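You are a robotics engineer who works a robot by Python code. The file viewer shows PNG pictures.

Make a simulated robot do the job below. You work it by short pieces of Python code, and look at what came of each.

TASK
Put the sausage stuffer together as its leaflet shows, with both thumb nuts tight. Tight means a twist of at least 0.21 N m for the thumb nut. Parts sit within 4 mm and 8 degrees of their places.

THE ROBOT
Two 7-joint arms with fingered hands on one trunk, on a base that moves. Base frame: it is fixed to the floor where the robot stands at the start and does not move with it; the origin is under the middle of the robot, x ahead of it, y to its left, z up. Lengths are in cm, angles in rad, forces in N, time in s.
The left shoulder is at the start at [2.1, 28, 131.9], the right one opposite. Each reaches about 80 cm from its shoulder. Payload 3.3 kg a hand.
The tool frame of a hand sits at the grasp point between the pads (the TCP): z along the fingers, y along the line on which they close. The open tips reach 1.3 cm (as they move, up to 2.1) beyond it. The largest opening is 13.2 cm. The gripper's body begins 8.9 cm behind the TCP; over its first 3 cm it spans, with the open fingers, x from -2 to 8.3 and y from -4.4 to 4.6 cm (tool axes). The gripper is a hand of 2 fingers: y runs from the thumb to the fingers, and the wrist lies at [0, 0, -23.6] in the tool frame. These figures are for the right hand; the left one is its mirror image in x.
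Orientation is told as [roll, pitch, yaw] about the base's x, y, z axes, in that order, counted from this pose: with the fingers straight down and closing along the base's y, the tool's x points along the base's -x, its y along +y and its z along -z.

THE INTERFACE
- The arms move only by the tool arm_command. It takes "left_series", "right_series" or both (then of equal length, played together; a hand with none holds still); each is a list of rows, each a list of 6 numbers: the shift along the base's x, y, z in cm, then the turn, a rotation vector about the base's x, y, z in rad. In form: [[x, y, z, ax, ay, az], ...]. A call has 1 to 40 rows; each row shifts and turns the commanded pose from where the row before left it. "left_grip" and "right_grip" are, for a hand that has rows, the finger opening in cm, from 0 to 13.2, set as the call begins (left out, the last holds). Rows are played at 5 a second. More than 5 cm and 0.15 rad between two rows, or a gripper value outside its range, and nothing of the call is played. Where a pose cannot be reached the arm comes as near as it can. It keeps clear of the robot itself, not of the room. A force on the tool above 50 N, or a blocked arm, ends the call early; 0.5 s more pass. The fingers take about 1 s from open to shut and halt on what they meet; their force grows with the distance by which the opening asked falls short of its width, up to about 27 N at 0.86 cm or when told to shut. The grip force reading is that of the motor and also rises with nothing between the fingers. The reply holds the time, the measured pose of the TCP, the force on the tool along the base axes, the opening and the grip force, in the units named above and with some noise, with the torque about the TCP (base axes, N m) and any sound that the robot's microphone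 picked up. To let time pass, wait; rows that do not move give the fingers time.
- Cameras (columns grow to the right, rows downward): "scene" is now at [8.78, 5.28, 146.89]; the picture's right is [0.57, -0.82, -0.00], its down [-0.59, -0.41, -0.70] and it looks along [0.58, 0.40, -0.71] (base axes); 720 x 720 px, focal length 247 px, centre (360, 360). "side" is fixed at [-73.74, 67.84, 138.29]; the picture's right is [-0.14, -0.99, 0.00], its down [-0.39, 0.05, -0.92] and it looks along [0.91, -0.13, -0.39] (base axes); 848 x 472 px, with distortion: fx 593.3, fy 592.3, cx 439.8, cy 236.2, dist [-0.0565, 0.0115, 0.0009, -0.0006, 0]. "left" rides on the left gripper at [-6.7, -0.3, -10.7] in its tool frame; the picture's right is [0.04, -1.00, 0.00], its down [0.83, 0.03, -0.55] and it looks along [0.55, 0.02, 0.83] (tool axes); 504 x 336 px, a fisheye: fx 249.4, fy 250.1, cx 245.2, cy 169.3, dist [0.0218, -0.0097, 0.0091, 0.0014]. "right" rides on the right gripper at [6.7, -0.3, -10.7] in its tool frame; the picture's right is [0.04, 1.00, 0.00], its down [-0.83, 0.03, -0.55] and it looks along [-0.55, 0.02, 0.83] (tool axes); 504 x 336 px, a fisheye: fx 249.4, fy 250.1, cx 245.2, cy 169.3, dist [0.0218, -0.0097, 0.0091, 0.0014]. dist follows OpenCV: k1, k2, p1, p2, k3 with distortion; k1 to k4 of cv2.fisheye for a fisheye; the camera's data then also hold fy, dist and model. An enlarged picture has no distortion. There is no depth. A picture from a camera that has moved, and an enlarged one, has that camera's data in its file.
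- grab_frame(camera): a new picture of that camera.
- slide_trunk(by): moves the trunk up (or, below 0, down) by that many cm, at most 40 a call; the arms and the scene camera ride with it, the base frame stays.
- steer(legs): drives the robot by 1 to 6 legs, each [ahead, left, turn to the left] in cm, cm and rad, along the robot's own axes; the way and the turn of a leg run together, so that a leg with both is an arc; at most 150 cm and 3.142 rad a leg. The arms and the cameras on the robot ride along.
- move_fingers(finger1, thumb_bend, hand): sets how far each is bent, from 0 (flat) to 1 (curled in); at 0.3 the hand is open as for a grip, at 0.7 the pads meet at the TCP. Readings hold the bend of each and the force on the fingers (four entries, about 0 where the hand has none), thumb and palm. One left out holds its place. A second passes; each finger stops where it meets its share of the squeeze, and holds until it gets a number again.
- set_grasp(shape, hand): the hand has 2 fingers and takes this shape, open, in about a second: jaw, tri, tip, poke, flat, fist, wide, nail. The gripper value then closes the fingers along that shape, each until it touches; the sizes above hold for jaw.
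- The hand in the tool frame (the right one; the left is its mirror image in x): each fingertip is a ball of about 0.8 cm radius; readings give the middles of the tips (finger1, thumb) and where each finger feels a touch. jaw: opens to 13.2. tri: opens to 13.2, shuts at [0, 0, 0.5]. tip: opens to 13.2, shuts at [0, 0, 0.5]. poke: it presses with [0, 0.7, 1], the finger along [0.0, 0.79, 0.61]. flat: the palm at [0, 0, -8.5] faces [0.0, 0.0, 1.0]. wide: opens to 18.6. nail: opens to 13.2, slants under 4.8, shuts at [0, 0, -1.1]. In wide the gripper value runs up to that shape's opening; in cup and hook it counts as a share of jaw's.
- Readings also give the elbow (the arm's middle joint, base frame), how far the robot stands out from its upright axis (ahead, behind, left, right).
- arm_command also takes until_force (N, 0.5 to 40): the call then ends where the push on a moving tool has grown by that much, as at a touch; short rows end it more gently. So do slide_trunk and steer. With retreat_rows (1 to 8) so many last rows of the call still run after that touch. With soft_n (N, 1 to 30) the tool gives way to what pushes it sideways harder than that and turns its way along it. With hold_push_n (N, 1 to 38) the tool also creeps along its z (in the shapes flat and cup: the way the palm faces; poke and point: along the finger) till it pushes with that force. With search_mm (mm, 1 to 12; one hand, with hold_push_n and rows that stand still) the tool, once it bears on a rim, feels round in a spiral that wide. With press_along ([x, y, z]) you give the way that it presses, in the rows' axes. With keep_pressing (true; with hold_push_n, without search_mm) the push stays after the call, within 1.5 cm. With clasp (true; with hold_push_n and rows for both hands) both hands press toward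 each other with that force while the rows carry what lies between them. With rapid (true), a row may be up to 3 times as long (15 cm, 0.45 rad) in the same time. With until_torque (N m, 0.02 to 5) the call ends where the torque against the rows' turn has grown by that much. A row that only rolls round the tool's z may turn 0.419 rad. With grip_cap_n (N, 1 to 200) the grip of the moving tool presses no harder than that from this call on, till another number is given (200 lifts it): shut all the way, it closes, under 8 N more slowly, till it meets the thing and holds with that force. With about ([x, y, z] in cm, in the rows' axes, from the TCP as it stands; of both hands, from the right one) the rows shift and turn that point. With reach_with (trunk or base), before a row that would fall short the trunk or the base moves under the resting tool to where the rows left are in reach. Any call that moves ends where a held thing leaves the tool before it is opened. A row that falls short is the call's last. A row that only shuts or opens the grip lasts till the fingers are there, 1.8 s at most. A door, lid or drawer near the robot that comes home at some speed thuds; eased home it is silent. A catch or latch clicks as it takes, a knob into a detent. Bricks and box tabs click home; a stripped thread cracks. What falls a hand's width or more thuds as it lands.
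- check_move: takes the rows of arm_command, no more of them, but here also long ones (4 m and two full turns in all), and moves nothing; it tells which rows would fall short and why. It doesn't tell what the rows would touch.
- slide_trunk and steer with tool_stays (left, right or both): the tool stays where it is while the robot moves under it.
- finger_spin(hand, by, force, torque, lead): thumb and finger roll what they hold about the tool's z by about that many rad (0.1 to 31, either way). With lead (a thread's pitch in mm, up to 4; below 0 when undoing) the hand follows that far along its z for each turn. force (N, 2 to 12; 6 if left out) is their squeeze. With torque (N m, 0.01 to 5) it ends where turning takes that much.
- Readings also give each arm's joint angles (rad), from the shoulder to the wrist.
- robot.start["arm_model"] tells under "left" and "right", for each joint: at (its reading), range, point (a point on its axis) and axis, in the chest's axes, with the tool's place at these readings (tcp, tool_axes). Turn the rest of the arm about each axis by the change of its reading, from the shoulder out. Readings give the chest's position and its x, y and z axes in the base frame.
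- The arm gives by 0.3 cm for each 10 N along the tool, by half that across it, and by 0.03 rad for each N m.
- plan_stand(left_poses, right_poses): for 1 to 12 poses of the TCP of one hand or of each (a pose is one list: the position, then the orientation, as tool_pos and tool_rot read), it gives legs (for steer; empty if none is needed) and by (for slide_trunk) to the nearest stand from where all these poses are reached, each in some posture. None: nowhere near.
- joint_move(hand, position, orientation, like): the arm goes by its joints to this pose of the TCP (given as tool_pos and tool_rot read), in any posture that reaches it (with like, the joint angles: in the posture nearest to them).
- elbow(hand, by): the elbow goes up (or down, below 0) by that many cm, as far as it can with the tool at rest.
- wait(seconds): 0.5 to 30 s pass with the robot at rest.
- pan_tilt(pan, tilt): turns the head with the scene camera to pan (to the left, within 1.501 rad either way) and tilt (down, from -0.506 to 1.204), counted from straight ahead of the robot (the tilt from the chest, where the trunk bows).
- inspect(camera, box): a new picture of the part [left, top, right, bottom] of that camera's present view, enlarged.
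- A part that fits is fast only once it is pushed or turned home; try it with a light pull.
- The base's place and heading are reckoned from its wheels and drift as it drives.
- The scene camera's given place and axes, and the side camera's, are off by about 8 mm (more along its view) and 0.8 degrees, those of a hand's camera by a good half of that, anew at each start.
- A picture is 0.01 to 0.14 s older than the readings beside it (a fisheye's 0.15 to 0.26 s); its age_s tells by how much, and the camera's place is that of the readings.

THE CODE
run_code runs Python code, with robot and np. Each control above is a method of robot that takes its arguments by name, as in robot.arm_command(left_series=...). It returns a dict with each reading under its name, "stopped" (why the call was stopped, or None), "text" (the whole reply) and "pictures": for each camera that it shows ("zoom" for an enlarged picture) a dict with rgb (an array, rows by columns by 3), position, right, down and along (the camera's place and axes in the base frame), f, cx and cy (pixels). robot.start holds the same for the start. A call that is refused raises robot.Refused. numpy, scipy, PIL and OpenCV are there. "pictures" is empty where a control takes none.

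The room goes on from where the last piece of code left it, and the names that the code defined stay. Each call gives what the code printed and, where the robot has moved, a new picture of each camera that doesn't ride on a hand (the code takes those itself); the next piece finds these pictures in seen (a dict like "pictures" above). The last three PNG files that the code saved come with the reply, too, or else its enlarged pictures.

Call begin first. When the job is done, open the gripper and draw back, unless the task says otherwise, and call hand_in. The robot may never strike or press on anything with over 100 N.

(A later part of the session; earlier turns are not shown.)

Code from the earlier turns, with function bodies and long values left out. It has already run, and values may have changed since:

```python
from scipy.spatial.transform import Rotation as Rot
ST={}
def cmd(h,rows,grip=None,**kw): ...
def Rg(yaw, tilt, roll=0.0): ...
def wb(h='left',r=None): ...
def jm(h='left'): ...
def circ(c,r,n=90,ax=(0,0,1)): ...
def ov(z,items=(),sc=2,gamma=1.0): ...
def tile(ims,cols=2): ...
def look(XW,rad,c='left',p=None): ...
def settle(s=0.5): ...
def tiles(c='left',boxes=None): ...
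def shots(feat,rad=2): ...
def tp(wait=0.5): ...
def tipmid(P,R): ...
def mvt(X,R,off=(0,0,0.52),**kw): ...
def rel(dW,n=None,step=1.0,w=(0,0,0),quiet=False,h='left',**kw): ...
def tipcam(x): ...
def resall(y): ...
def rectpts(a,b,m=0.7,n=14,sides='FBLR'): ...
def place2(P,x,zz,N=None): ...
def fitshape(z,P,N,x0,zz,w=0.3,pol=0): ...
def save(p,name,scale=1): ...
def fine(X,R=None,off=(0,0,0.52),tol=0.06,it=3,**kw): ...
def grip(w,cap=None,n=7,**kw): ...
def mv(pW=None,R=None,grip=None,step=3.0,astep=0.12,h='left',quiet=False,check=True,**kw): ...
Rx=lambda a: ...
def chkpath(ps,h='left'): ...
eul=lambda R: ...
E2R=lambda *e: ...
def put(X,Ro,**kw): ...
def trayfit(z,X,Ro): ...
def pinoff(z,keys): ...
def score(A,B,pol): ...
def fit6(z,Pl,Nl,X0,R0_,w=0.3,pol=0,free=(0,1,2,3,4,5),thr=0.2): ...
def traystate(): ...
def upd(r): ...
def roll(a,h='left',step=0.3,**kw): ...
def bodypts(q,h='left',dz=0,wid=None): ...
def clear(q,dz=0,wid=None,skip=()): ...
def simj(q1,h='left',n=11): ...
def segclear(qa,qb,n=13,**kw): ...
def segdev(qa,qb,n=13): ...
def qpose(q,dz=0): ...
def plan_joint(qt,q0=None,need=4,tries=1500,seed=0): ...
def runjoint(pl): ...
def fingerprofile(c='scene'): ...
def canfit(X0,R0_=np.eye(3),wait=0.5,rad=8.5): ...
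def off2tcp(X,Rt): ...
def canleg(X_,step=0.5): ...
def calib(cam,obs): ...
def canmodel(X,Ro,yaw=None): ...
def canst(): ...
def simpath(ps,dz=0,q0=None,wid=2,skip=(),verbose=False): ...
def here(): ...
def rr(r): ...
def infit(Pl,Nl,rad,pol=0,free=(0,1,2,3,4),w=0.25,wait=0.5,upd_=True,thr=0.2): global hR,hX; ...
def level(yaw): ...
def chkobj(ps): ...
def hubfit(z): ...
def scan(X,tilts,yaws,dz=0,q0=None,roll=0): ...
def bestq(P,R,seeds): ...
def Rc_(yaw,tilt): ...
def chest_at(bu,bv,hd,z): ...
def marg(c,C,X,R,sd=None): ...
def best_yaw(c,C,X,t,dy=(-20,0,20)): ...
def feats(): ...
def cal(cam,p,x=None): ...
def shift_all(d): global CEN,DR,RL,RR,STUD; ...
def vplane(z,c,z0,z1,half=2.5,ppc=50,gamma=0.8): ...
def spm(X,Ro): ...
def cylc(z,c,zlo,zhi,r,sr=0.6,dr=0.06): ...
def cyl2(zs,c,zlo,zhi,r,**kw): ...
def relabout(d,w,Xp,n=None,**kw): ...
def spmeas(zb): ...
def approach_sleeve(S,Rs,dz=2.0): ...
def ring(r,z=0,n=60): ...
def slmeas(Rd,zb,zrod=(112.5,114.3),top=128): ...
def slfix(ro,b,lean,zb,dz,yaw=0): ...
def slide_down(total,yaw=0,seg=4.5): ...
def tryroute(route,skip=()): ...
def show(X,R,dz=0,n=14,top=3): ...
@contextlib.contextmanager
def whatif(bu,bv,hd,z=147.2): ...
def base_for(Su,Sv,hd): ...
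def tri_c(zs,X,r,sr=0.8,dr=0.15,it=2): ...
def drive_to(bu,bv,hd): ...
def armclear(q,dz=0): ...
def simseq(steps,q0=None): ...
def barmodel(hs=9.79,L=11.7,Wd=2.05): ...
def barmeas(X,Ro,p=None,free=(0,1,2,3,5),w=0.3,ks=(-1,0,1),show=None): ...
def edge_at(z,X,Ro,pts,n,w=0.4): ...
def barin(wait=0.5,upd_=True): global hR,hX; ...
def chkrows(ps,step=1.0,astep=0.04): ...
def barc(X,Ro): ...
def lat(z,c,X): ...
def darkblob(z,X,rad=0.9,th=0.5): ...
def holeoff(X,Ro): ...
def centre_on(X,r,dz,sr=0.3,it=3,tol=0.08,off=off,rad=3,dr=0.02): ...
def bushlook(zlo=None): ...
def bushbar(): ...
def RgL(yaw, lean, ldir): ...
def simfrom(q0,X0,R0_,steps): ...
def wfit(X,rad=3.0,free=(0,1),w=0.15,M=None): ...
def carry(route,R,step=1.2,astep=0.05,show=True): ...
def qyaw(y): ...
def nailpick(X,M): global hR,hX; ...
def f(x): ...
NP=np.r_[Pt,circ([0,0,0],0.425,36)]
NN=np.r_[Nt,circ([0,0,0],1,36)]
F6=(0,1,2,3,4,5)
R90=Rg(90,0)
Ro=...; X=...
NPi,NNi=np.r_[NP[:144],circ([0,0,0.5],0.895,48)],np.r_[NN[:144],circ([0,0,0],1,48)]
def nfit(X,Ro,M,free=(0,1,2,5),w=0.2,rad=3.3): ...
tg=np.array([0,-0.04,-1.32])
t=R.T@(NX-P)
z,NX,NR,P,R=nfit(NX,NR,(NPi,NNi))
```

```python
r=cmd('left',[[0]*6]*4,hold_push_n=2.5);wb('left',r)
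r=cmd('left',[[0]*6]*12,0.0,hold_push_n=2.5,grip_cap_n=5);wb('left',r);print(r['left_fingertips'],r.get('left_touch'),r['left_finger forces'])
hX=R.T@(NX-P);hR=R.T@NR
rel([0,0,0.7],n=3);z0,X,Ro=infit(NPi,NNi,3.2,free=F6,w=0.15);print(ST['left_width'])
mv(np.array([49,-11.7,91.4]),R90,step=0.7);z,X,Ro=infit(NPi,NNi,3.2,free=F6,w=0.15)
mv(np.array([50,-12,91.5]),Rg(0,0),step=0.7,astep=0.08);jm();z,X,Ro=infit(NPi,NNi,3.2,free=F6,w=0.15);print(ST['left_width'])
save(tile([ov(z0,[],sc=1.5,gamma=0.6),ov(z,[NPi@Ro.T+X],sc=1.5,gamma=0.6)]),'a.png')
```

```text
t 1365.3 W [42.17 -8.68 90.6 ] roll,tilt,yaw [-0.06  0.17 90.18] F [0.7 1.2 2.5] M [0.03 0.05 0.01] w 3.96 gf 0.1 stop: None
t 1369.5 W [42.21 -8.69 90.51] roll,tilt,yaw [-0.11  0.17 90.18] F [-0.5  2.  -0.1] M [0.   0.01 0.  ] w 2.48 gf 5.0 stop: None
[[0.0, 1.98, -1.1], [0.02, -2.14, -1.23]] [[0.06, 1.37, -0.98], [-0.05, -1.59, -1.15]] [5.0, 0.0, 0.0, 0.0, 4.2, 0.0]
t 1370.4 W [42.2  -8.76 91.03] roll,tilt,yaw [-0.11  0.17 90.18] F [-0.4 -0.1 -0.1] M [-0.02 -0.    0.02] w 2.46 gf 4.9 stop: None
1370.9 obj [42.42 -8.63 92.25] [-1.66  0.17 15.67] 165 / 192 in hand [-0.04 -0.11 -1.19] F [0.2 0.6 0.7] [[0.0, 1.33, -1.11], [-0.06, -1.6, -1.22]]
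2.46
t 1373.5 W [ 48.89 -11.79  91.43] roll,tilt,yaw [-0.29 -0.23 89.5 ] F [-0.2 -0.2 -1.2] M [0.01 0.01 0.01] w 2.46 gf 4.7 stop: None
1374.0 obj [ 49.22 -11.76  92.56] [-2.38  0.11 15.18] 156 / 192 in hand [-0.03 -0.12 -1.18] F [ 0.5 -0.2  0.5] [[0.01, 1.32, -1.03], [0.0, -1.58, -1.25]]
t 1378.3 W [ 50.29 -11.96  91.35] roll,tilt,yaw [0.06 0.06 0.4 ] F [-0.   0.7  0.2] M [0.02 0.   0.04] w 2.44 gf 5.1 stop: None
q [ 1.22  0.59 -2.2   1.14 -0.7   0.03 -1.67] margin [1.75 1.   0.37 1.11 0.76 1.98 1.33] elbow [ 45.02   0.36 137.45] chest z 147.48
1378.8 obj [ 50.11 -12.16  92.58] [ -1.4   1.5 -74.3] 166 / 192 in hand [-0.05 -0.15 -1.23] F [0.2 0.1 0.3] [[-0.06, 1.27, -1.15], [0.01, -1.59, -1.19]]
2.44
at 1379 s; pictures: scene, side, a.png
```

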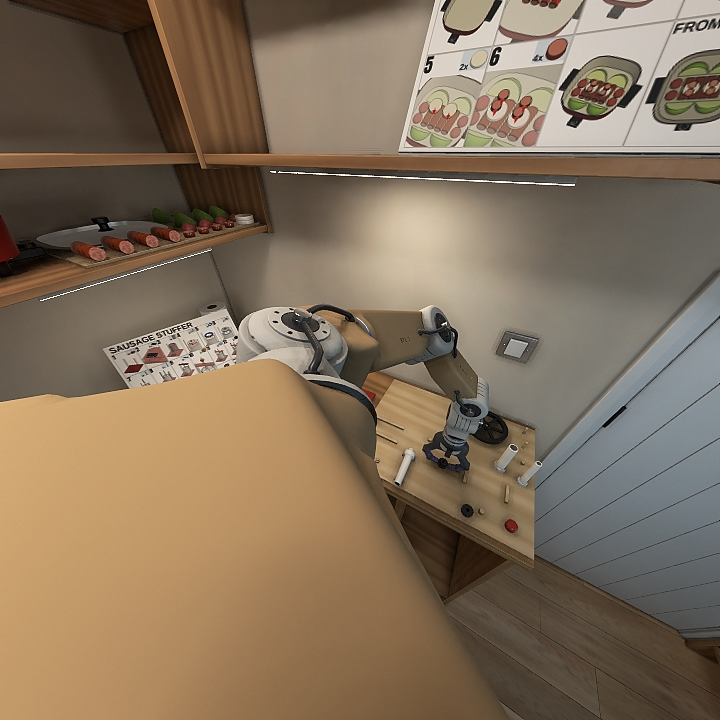

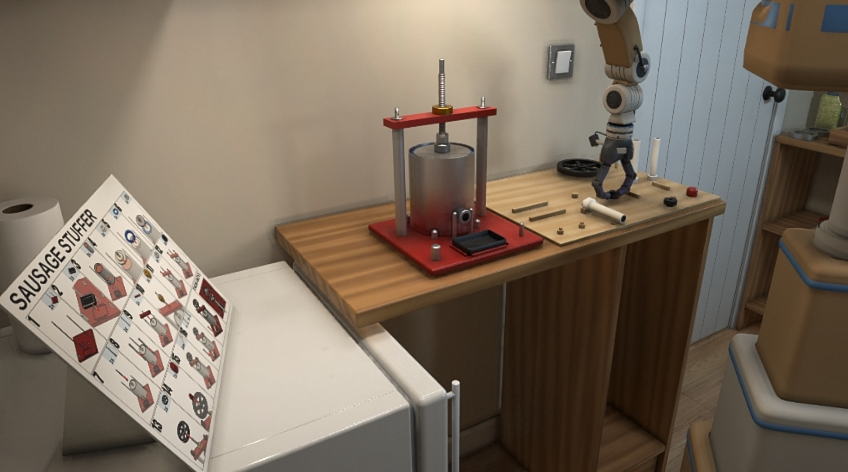

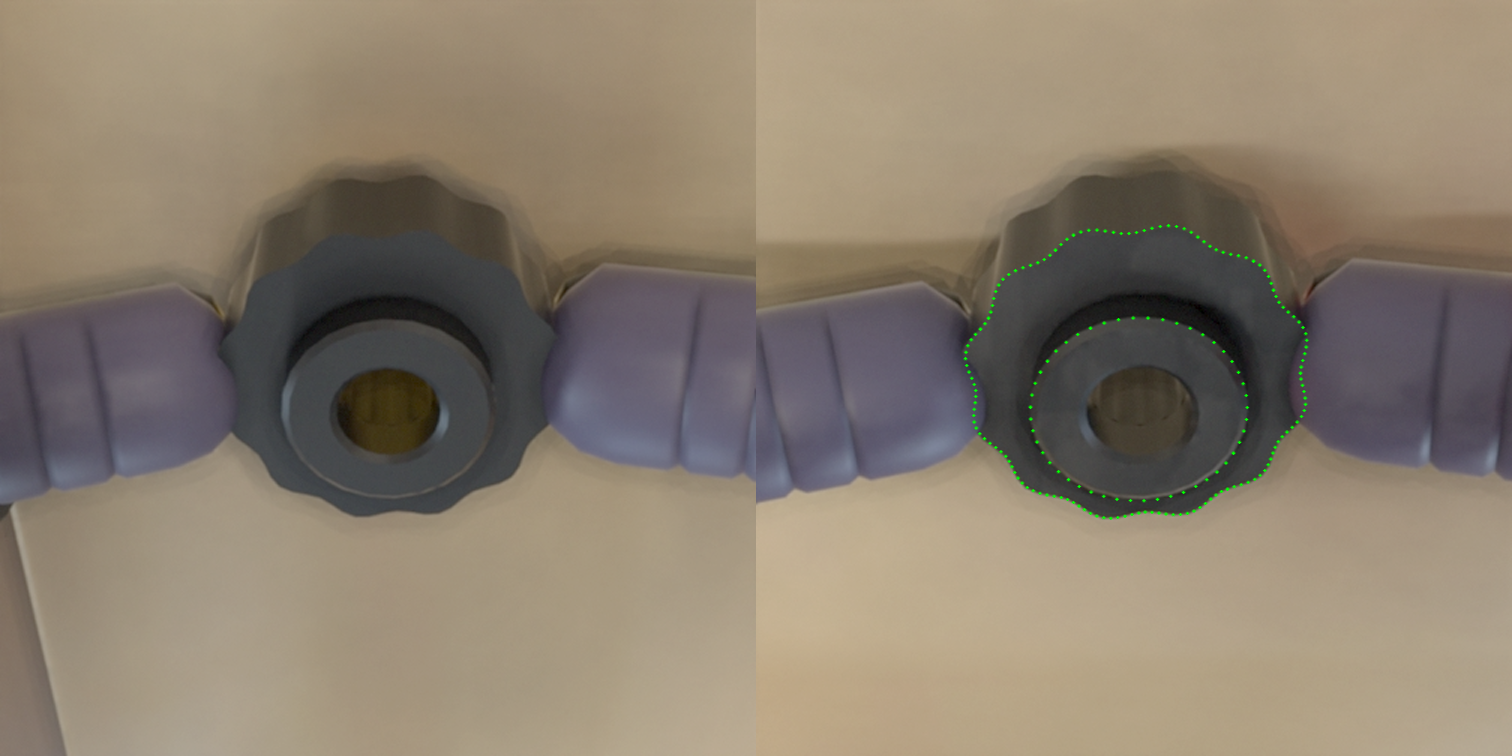

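```python
offp=np.array([0,-0.1,-1.12])
mvt(np.array([50,-12,93.2]),Rg(0,8),off=offp,step=0.5,astep=0.06)
for t in (30,52,74):
    mvt(np.array([50,-12,93.2]),Rg(0,t),off=offp,step=0.5,astep=0.06,until_force=3);jm()
    if ST.get('stopped'): break
z,X,Ro=infit(NPi,NNi,3.2,free=F6,w=0.15);print(Ro[:,2]);zs=look(np.array([43,-12,93]),8,'side');z1=look(np.array([46,-12,93]),10,'scene')
save(tile([ov(z,[NPi@Ro.T+X],sc=1.4,gamma=0.6),ov(zs,[],sc=1.1,gamma=0.6),ov(z1,[],sc=1,gamma=0.6)]),'a.png')
```

```text
t 1379.9 W [ 50.02 -11.97  92.23] roll,tilt,yaw [0.23 7.91 0.11] F [0.1 0.2 0. ] M [-0.03  0.   -0.02] w 2.44 gf 4.0 stop: None
t 1381.7 W [ 50.54 -11.96  92.15] roll,tilt,yaw [ 0.06 30.19 -0.17] F [ 0.7 -0.1 -0.5] M [-0.02  0.03  0.  ] w 2.43 gf 4.7 stop: None
q [ 1.14  0.53 -2.2   1.45 -0.8  -0.8  -1.36] margin [1.83 0.93 0.37 1.06 0.67 1.21 1.65] elbow [ 43.73  -0.59 134.93] chest z 147.36
t 1383.6 W [ 51.   -11.88  92.47] roll,tilt,yaw [ 0.11 51.74 -0.  ] F [-0.1  0.8  0.4] M [-0.01  0.05  0.  ] w 2.43 gf 5.1 stop: None
q [ 0.92  0.34 -2.13  1.25 -1.02 -1.24 -1.13] margin [2.05 0.74 0.44 1.21 0.44 0.76 1.88] elbow [ 38.83  -3.07 129.24] chest z 147.38
t 1386.2 W [ 51.07 -11.75  92.88] roll,tilt,yaw [ 0.8  74.14 -0.8 ] F [ 1.   0.8 -0.6] M [ 0.   -0.02  0.  ] w 2.42 gf 4.9 stop: None
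q [ 0.67  0.08 -2.17  0.69 -0.88 -1.48 -1.19] margin [1.82 0.48 0.39 0.66 0.59 0.53 1.81] elbow [ 29.67  -4.75 123.38] chest z 147.38
1386.7 obj [ 49.88 -11.9   92.99] [ 69.55 -13.99 -85.73] 162 / 192 in hand [-0.03 -0.12 -1.1 ] F [-0.7 -0.8 -0.6] [[0.01, 1.32, -1.11], [-0.05, -1.66, -1.16]]
[-0.94  0.01  0.34]
at 1387 s; pictures: scene, side, a.png
```

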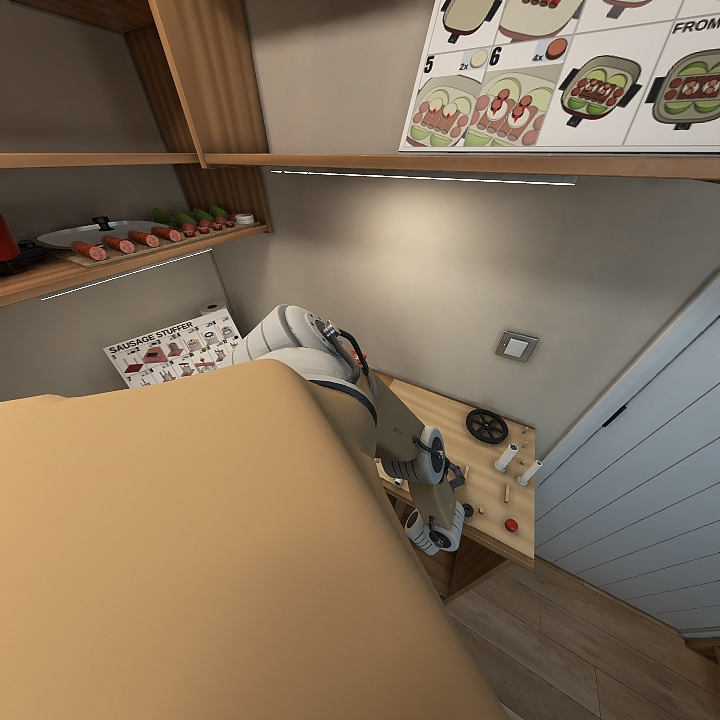

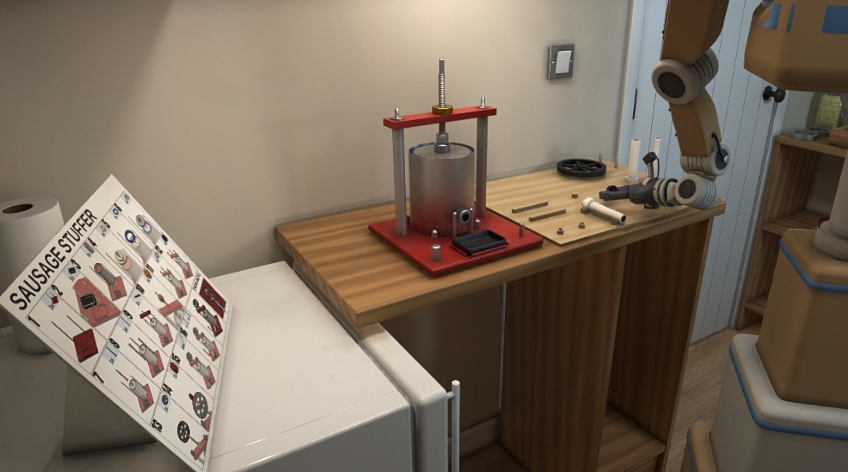

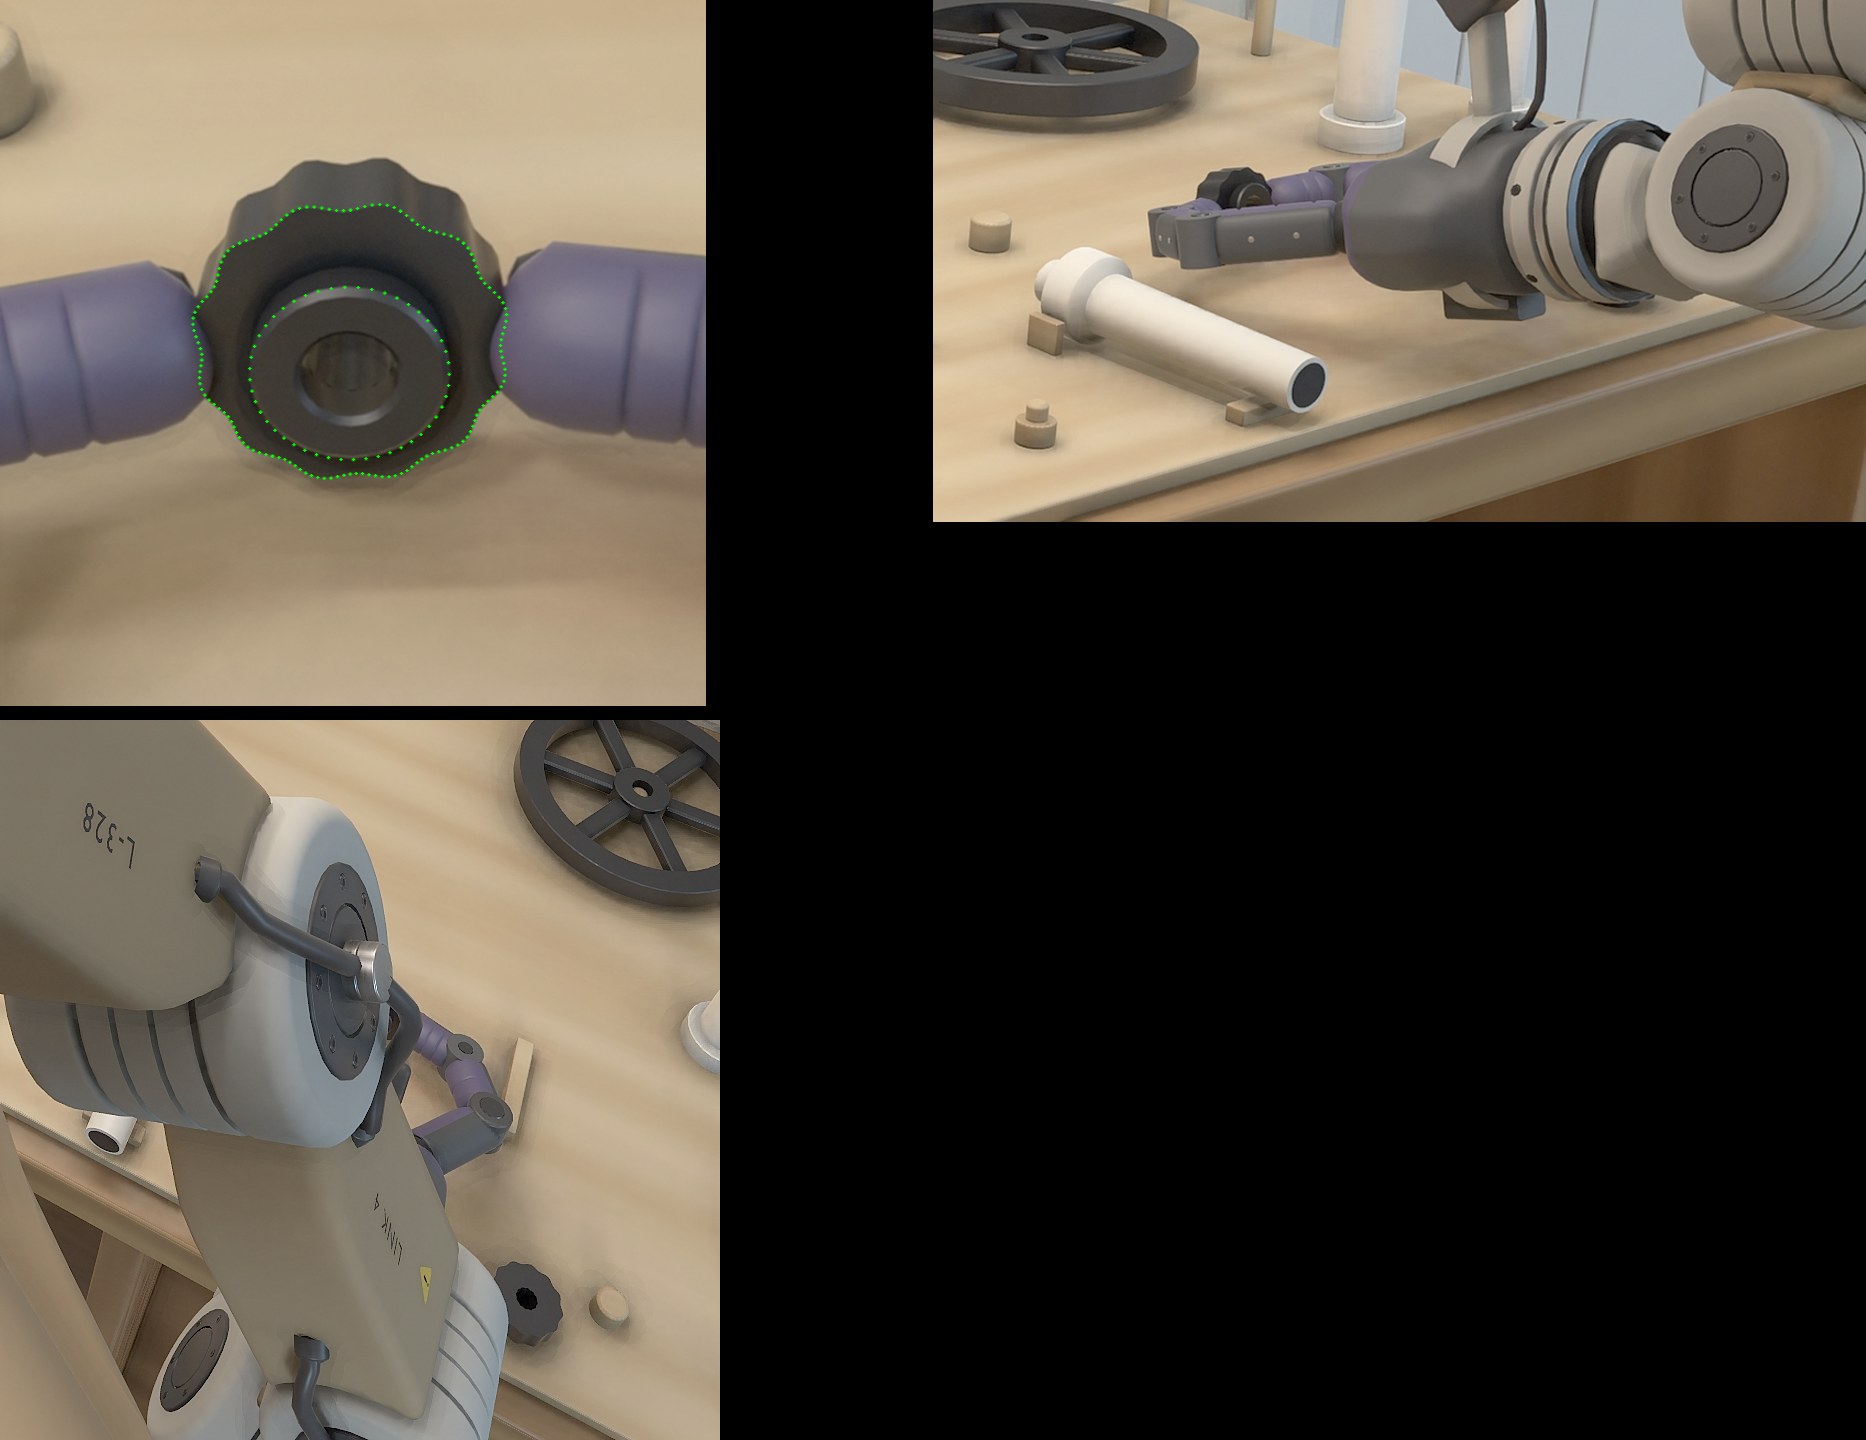

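```python
r=rel([0,0,-1.0],step=0.08,until_force=1.6)
z0,X,Ro=infit(NPi,NNi,3.2,free=F6,w=0.2);print(Ro[:,2])
r=rel([0,0,-0.2],step=0.07,until_force=2.5)
z1,X,Ro=infit(NPi,NNi,3.2,free=F6,w=0.2);print(Ro[:,2])
grip(3.4,n=8)
z,X,Ro,P,R=nfit(X,Ro,(NPi,NNi),free=F6,w=0.3);print(Ro[:,2]);zs=look(X,3,'side')
save(tile([ov(z0,[],sc=1.4,gamma=0.6),ov(z1,[],sc=1.4,gamma=0.6),ov(z,[NPi@Ro.T+X],sc=1.4,gamma=0.6),ov(zs,[],sc=1.0,gamma=0.6)]),'a.png')
```

```text
t 1389.7 W [ 51.01 -11.99  92.08] roll,tilt,yaw [ 0.8  74.03 -0.86] F [-0.6 -0.4  1.1] M [0.01 0.02 0.03] w 2.42 gf 5.5 stop: stopped in row 12 (left hand): the force on the tool changed by as much as was asked; the commanded pose now lies on the row's line, as far along as the tool got
1390.2 obj [ 50.09 -12.17  92.35] [ 70.   -13.34 -85.15] 130 / 192 in hand [-0.04 -0.11 -1.1 ] F [-0.2 -0.6  1.5] [[-0.07, 1.34, -1.08], [0.01, -1.48, -1.12]]
[-0.94 -0.    0.33]
t 1391.0 W [ 50.95 -11.88  91.88] roll,tilt,yaw [ 0.8  74.14 -0.69] F [-1.   0.   3.4] M [-0.    0.04 -0.01] w 2.42 gf 4.8 stop: None
1391.5 obj [ 49.87 -12.09  92.31] [ 74.4  -14.21 -86.77] 122 / 192 in hand [-0.08 -0.12 -1.15] F [-1.1  0.8  2.3] [[0.0, 1.31, -1.11], [-0.03, -1.63, -1.11]]
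[-0.97  0.01  0.26]
t 1393.9 W [ 50.97 -11.88  91.89] roll,tilt,yaw [ 0.8  74.14 -0.74] F [ 0.5 -0.  -0.1] M [ 0.03 -0.01  0.02] w 3.38 gf 0.0 stop: None
  fingers [0.1, 0.0, 0.1, 0.0, 0.0, 0.1] [[-0.01, 2.55, -1.09], [0.12, -2.66, -1.08]]
nut [ 49.86 -12.06  92.42] [ 74.9  -16.29 -92.56] 62 tool [-0.34 -0.19 -1.27]
[-0.96  0.12  0.25]
at 1394 s; pictures: scene, side, a.png
```

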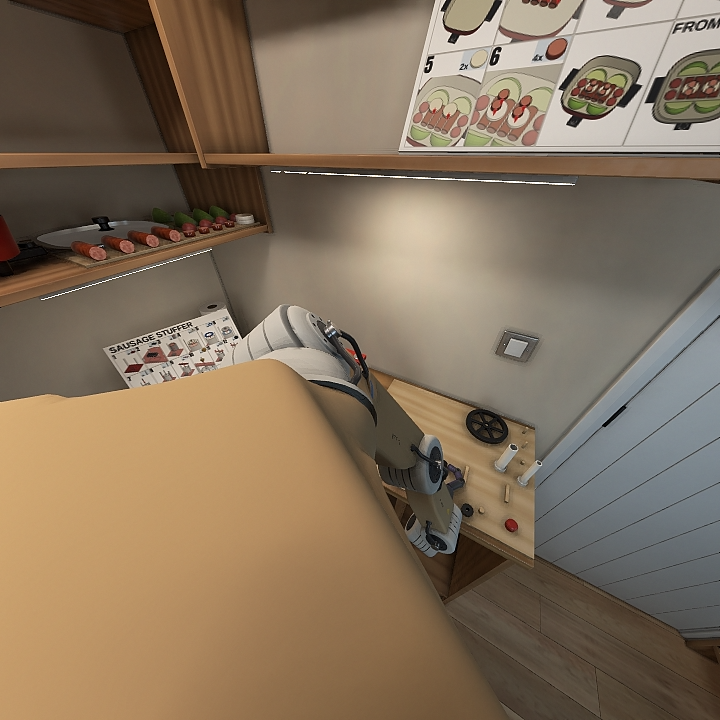

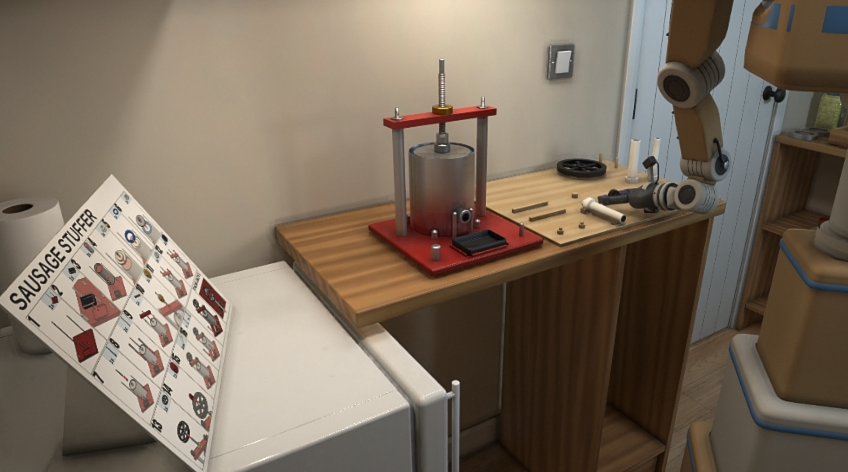

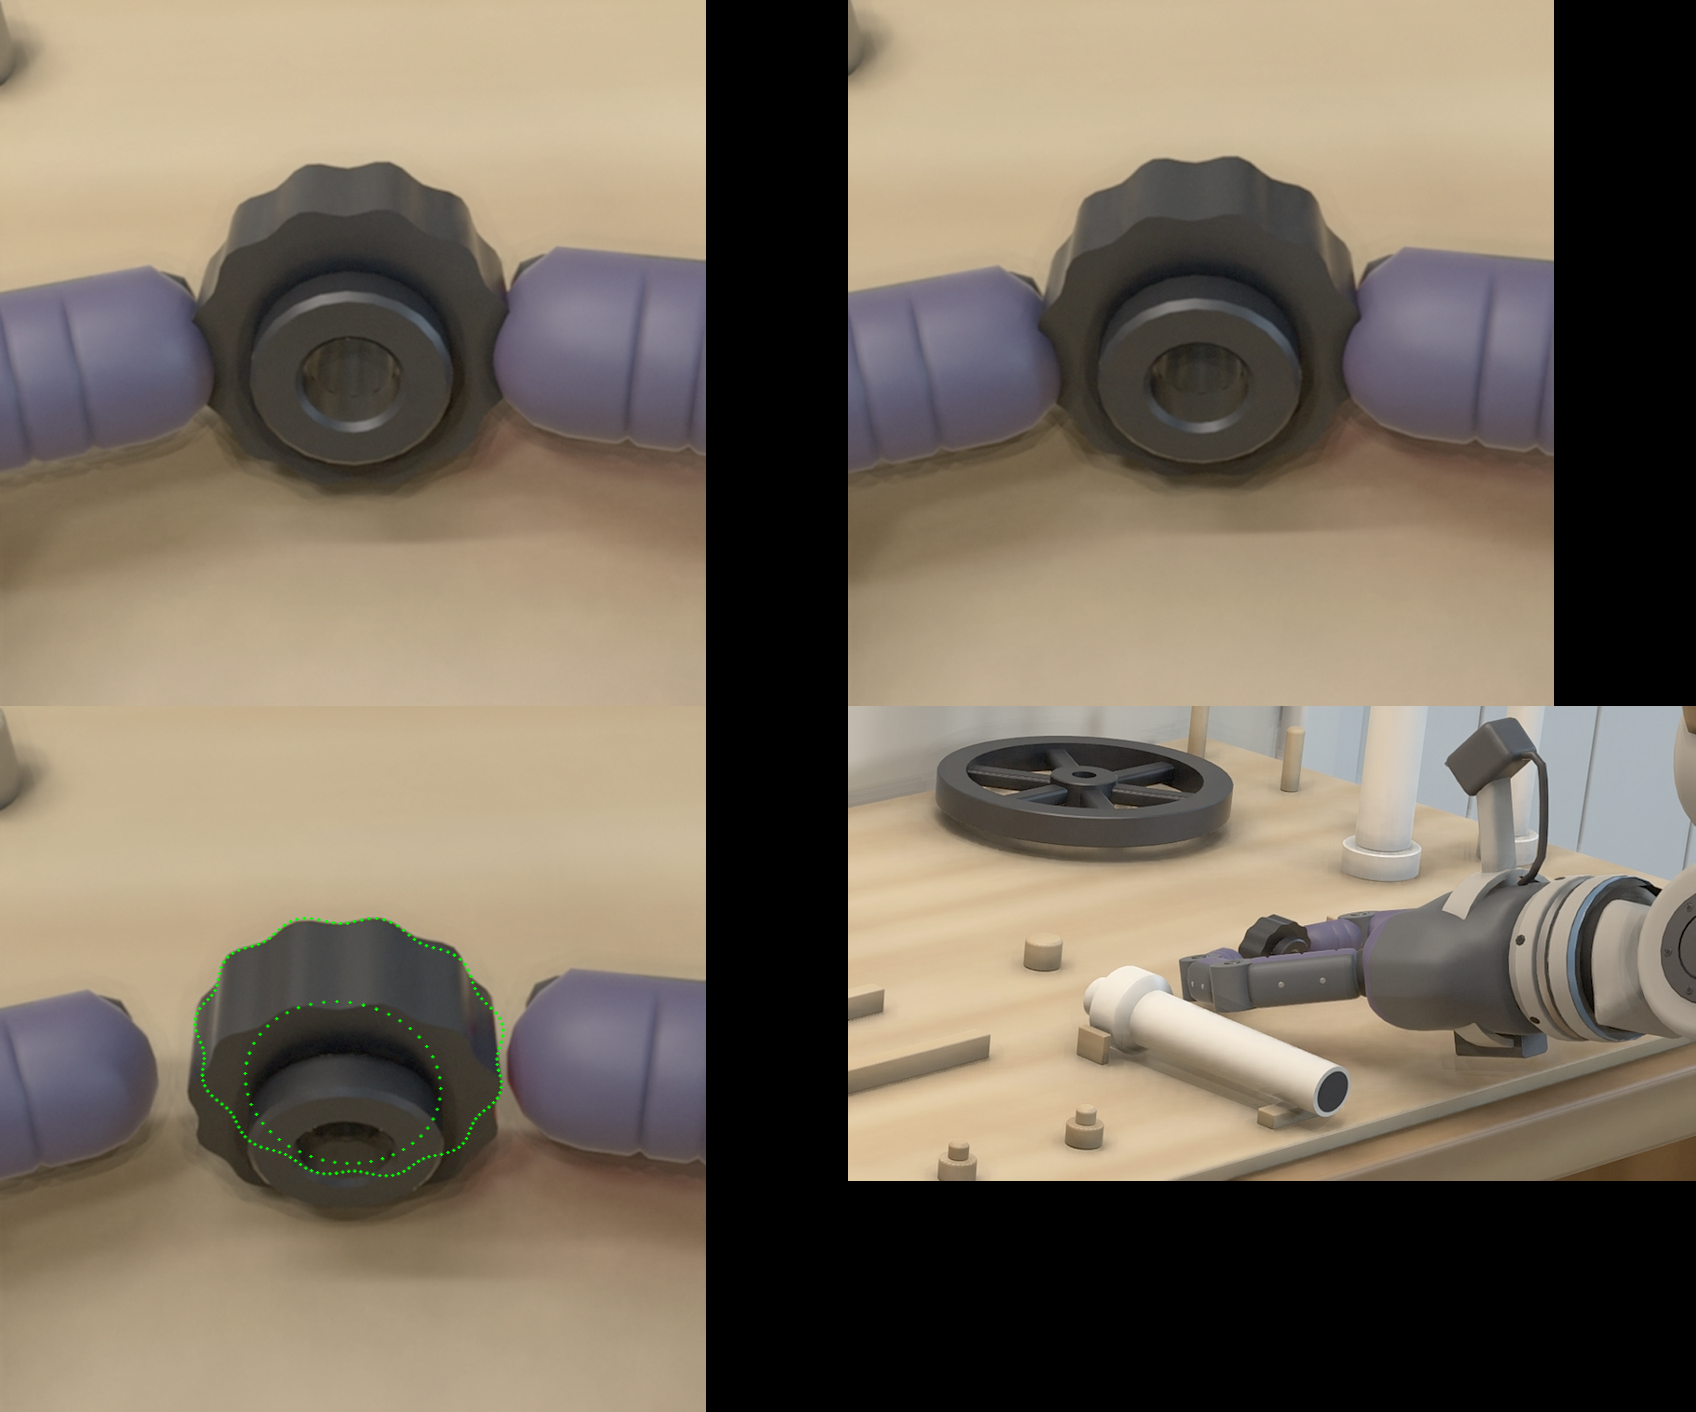

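```python
P,R=tp(0.5);B0=P+R@offp;print(B0)
grip(4.0,n=5)
C0=np.array([B0[0]+0.15,B0[1],92.35])
for t in (55,30,10,-10):
    mvt(C0,Rg(0,t),off=offp,step=0.5,astep=0.07,until_force=2.5)
    if ST.get('stopped'): break
jm()
Rs=Rot.from_euler('y',90,degrees=True).as_matrix()@E2R(0,0,15)
P,R=tp(0.5);z=look(C0,3.3);best=None
for du in (0.3,0.5,0.7,0.9):
  for dv in (-0.2,0,0.2):
    X,Ro,n=fit6(z,NP,NN,np.array([C0[0]+du,C0[1]+dv,92.15]),Rs,w=0.15,free=(0,1,2))
    if best is None or n>best[2]: best=(X,Ro,n)
X,Ro,n=fit6(z,NP,NN,best[0],best[1],w=0.1);print(X,Ro[:,2],n,'ball centre',P+R@offp)
save(ov(z,[NP@Ro.T+X,circ(X-1.1*Ro[:,2],1.47,48,Ro[:,2])],sc=2,gamma=0.5),'a.png')
```

```text
[ 49.91 -11.97  92.05]
t 1396.3 W [ 50.97 -11.88  91.88] roll,tilt,yaw [ 0.8  74.14 -0.74] F [-0.2 -0.1 -0.3] M [-0.01 -0.03 -0.02] w 3.77 gf 0.1 stop: None
  fingers [0.0, 0.1, 0.1, 0.0, 0.0, 0.1] [[0.06, 2.81, -1.15], [-0.02, -2.93, -1.1]]
t 1398.0 W [ 51.1  -11.83  91.81] roll,tilt,yaw [-0.17 55.   -0.17] F [ 0.3 -0.6 -0.5] M [-0.03  0.03  0.01] w 3.77 gf 0.0 stop: None
t 1399.9 W [ 50.65 -11.7   91.41] roll,tilt,yaw [ 0.17 29.85  0.17] F [-0.7 -0.5 -0.2] M [-0.03  0.01  0.01] w 3.77 gf 0.2 stop: None
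t 1401.9 W [ 50.16 -12.04  91.14] roll,tilt,yaw [0.   9.91 0.29] F [-0.1 -0.9  0.1] M [0.   0.03 0.01] w 3.77 gf 0.1 stop: None
t 1403.3 W [ 49.97 -11.9   91.22] roll,tilt,yaw [-0.29 -9.8  -0.17] F [ 0.5  0.6 -0.2] M [-0.01 -0.03 -0.03] w 3.77 gf 0.1 stop: None
q [ 1.16  0.54 -2.15  0.88 -0.77  0.34 -1.83] margin [1.8  0.94 0.42 0.84 0.7  1.67 1.17] elbow [ 43.82  -0.31 135.62] chest z 147.41
[ 50.38 -12.04  92.1 ] [ 1.   -0.02  0.  ] 150 ball centre [ 49.98 -11.88  92.2 ]
at 1404 s; pictures: scene, side, a.png
```

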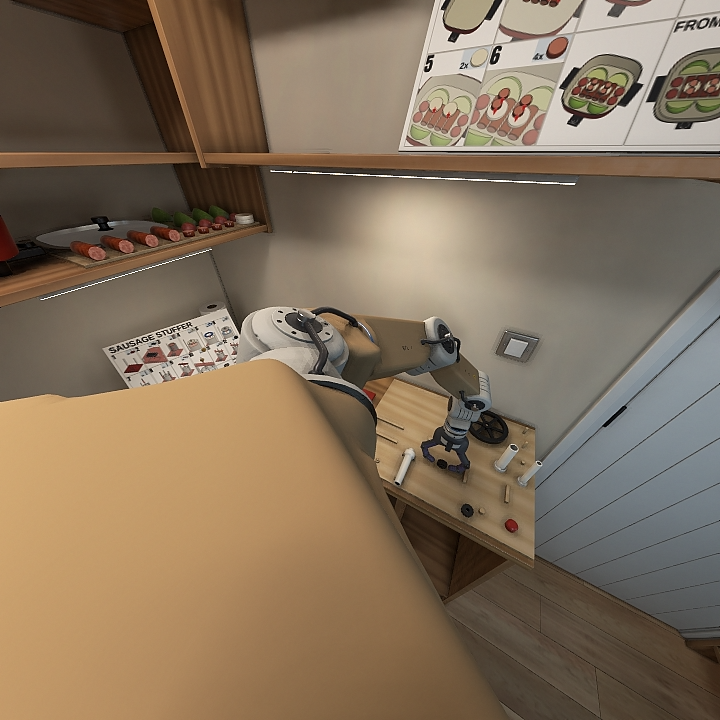

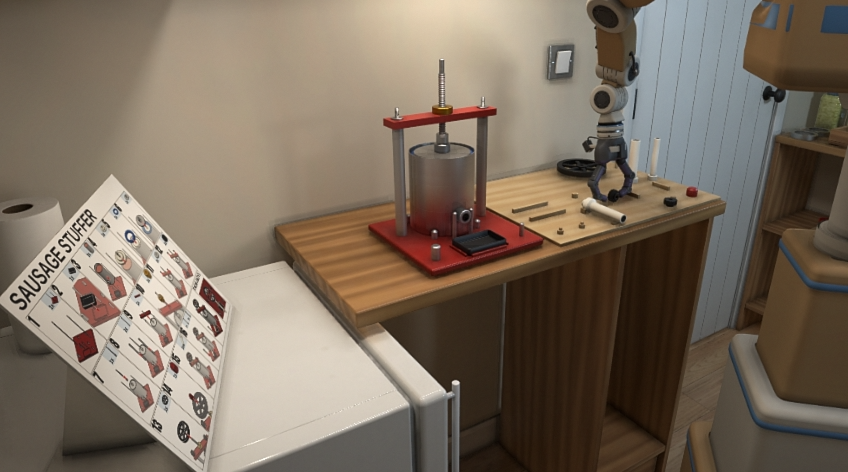

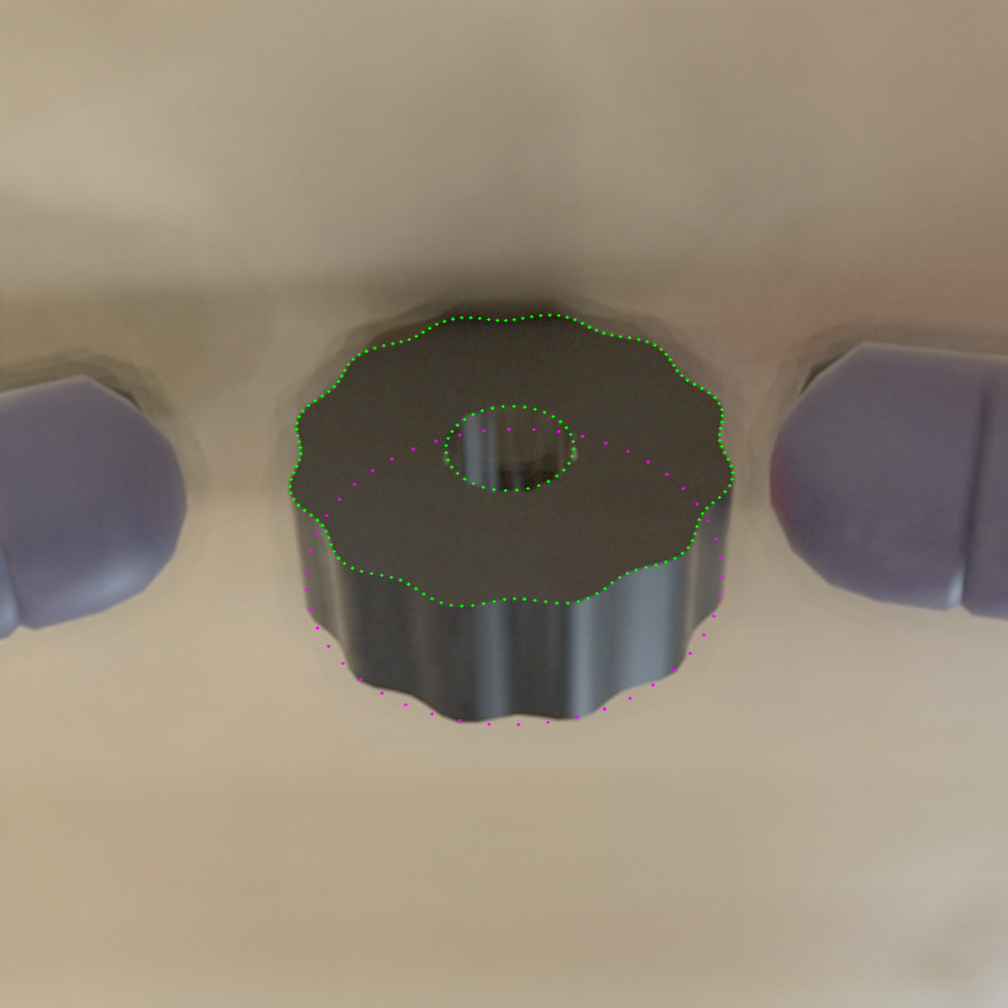

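```python
d=X-0.58*Ro[:,2]-(P+R@offp);print(d);rel(d,n=3,until_force=2)
z,X,Ro,P,R=nfit(X,Ro,(NP,NN),free=F6,w=0.2);d=X-0.58*Ro[:,2]-(P+R@offp);print(d)
if np.abs(d).max()>0.13:
    rel(d,n=3,until_force=2);z,X,Ro,P,R=nfit(X,Ro,(NP,NN),free=F6,w=0.2);print(X-0.58*Ro[:,2]-(P+R@offp))
grip(0.0,cap=5,n=12);hX=R.T@(X-P);hR=R.T@Ro
z0,X,Ro=infit(NP,NN,3.2,free=F6,w=0.2)
C1=np.array([49.9,-12.05,92.9])
mvt(C1,Rg(0,-8),off=offp,step=0.3,astep=0.05)
for t in (15,42,67):
    mvt(C1,Rg(0,t),off=offp,step=0.5,astep=0.06,until_force=3)
    if ST.get('stopped'): break
z,X,Ro=infit(NP,NN,3.2,free=F6,w=0.2);print(Ro[:,2]);zs=look(X,3,'side')
save(tile([ov(z0,[],sc=1.2,gamma=0.6),ov(z,[NP@Ro.T+X],sc=1.2,gamma=0.6),ov(zs,[],sc=0.8,gamma=0.6)],3),'a.png')
```

```text
[-0.18 -0.15 -0.1 ]
t 1404.8 W [ 49.79 -12.06  91.26] roll,tilt,yaw [-0.17 -9.8  -0.17] F [-0.3 -0.5 -0.1] M [-0.02  0.01  0.01] w 3.77 gf 0.0 stop: None
nut [ 50.31 -12.05  92.22] [89.11 75.13 88.12] 157 tool [-0.48 -0.03 -1.1 ]
[-0.11  0.08 -0.1 ]
t 1408.5 W [ 49.8  -12.06  91.26] roll,tilt,yaw [-0.17 -9.8  -0.17] F [-0.4 -0.2  0.4] M [0.   0.01 0.  ] w 2.53 gf 5.1 stop: None
  fingers [4.0, 0.1, 0.0, 0.0, 4.1, 0.0] [[-0.06, 1.91, -1.1], [0.07, -2.23, -1.22]]
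1409.0 obj [ 50.37 -12.11  92.28] [85.28 75.82 84.47] 144 / 180 in hand [-0.52 -0.1  -1.19] F [-1.   0.3 -0.3] [[0.04, 1.26, -1.09], [0.03, -1.52, -1.17]]
t 1409.9 W [ 49.65 -11.89  91.68] roll,tilt,yaw [-0.11 -8.19 -0.11] F [0.8 0.2 0. ] M [-0.01 -0.02  0.01] w 2.53 gf 4.9 stop: None
t 1411.8 W [ 50.12 -12.03  91.78] roll,tilt,yaw [ 0.23 15.24 -0.17] F [ 0.7  0.3 -0.5] M [ 0.   -0.02  0.02] w 2.53 gf 5.2 stop: None
t 1413.9 W [ 50.67 -11.79  92.31] roll,tilt,yaw [ 0.06 42.   -0.  ] F [-0.   0.4  0.1] M [-0.02  0.01  0.03] w 2.53 gf 5.3 stop: None
t 1416.5 W [ 50.84 -11.81  92.27] roll,tilt,yaw [-0.92 66.75  0.57] F [-0.1  0.3  0.1] M [ 0.01 -0.    0.  ] w 2.52 gf 4.4 stop: None
1417.0 obj [ 50.11 -11.98  93.14] [ 2.74 12.34 12.01] 166 / 180 in hand [-0.51 -0.04 -1.19] F [ 0.3 -0.3  0. ] [[0.0, 1.34, -1.08], [-0.05, -1.54, -1.21]]
[ 0.22 -0.    0.98]
at 1417 s; pictures: scene, side, a.png
```

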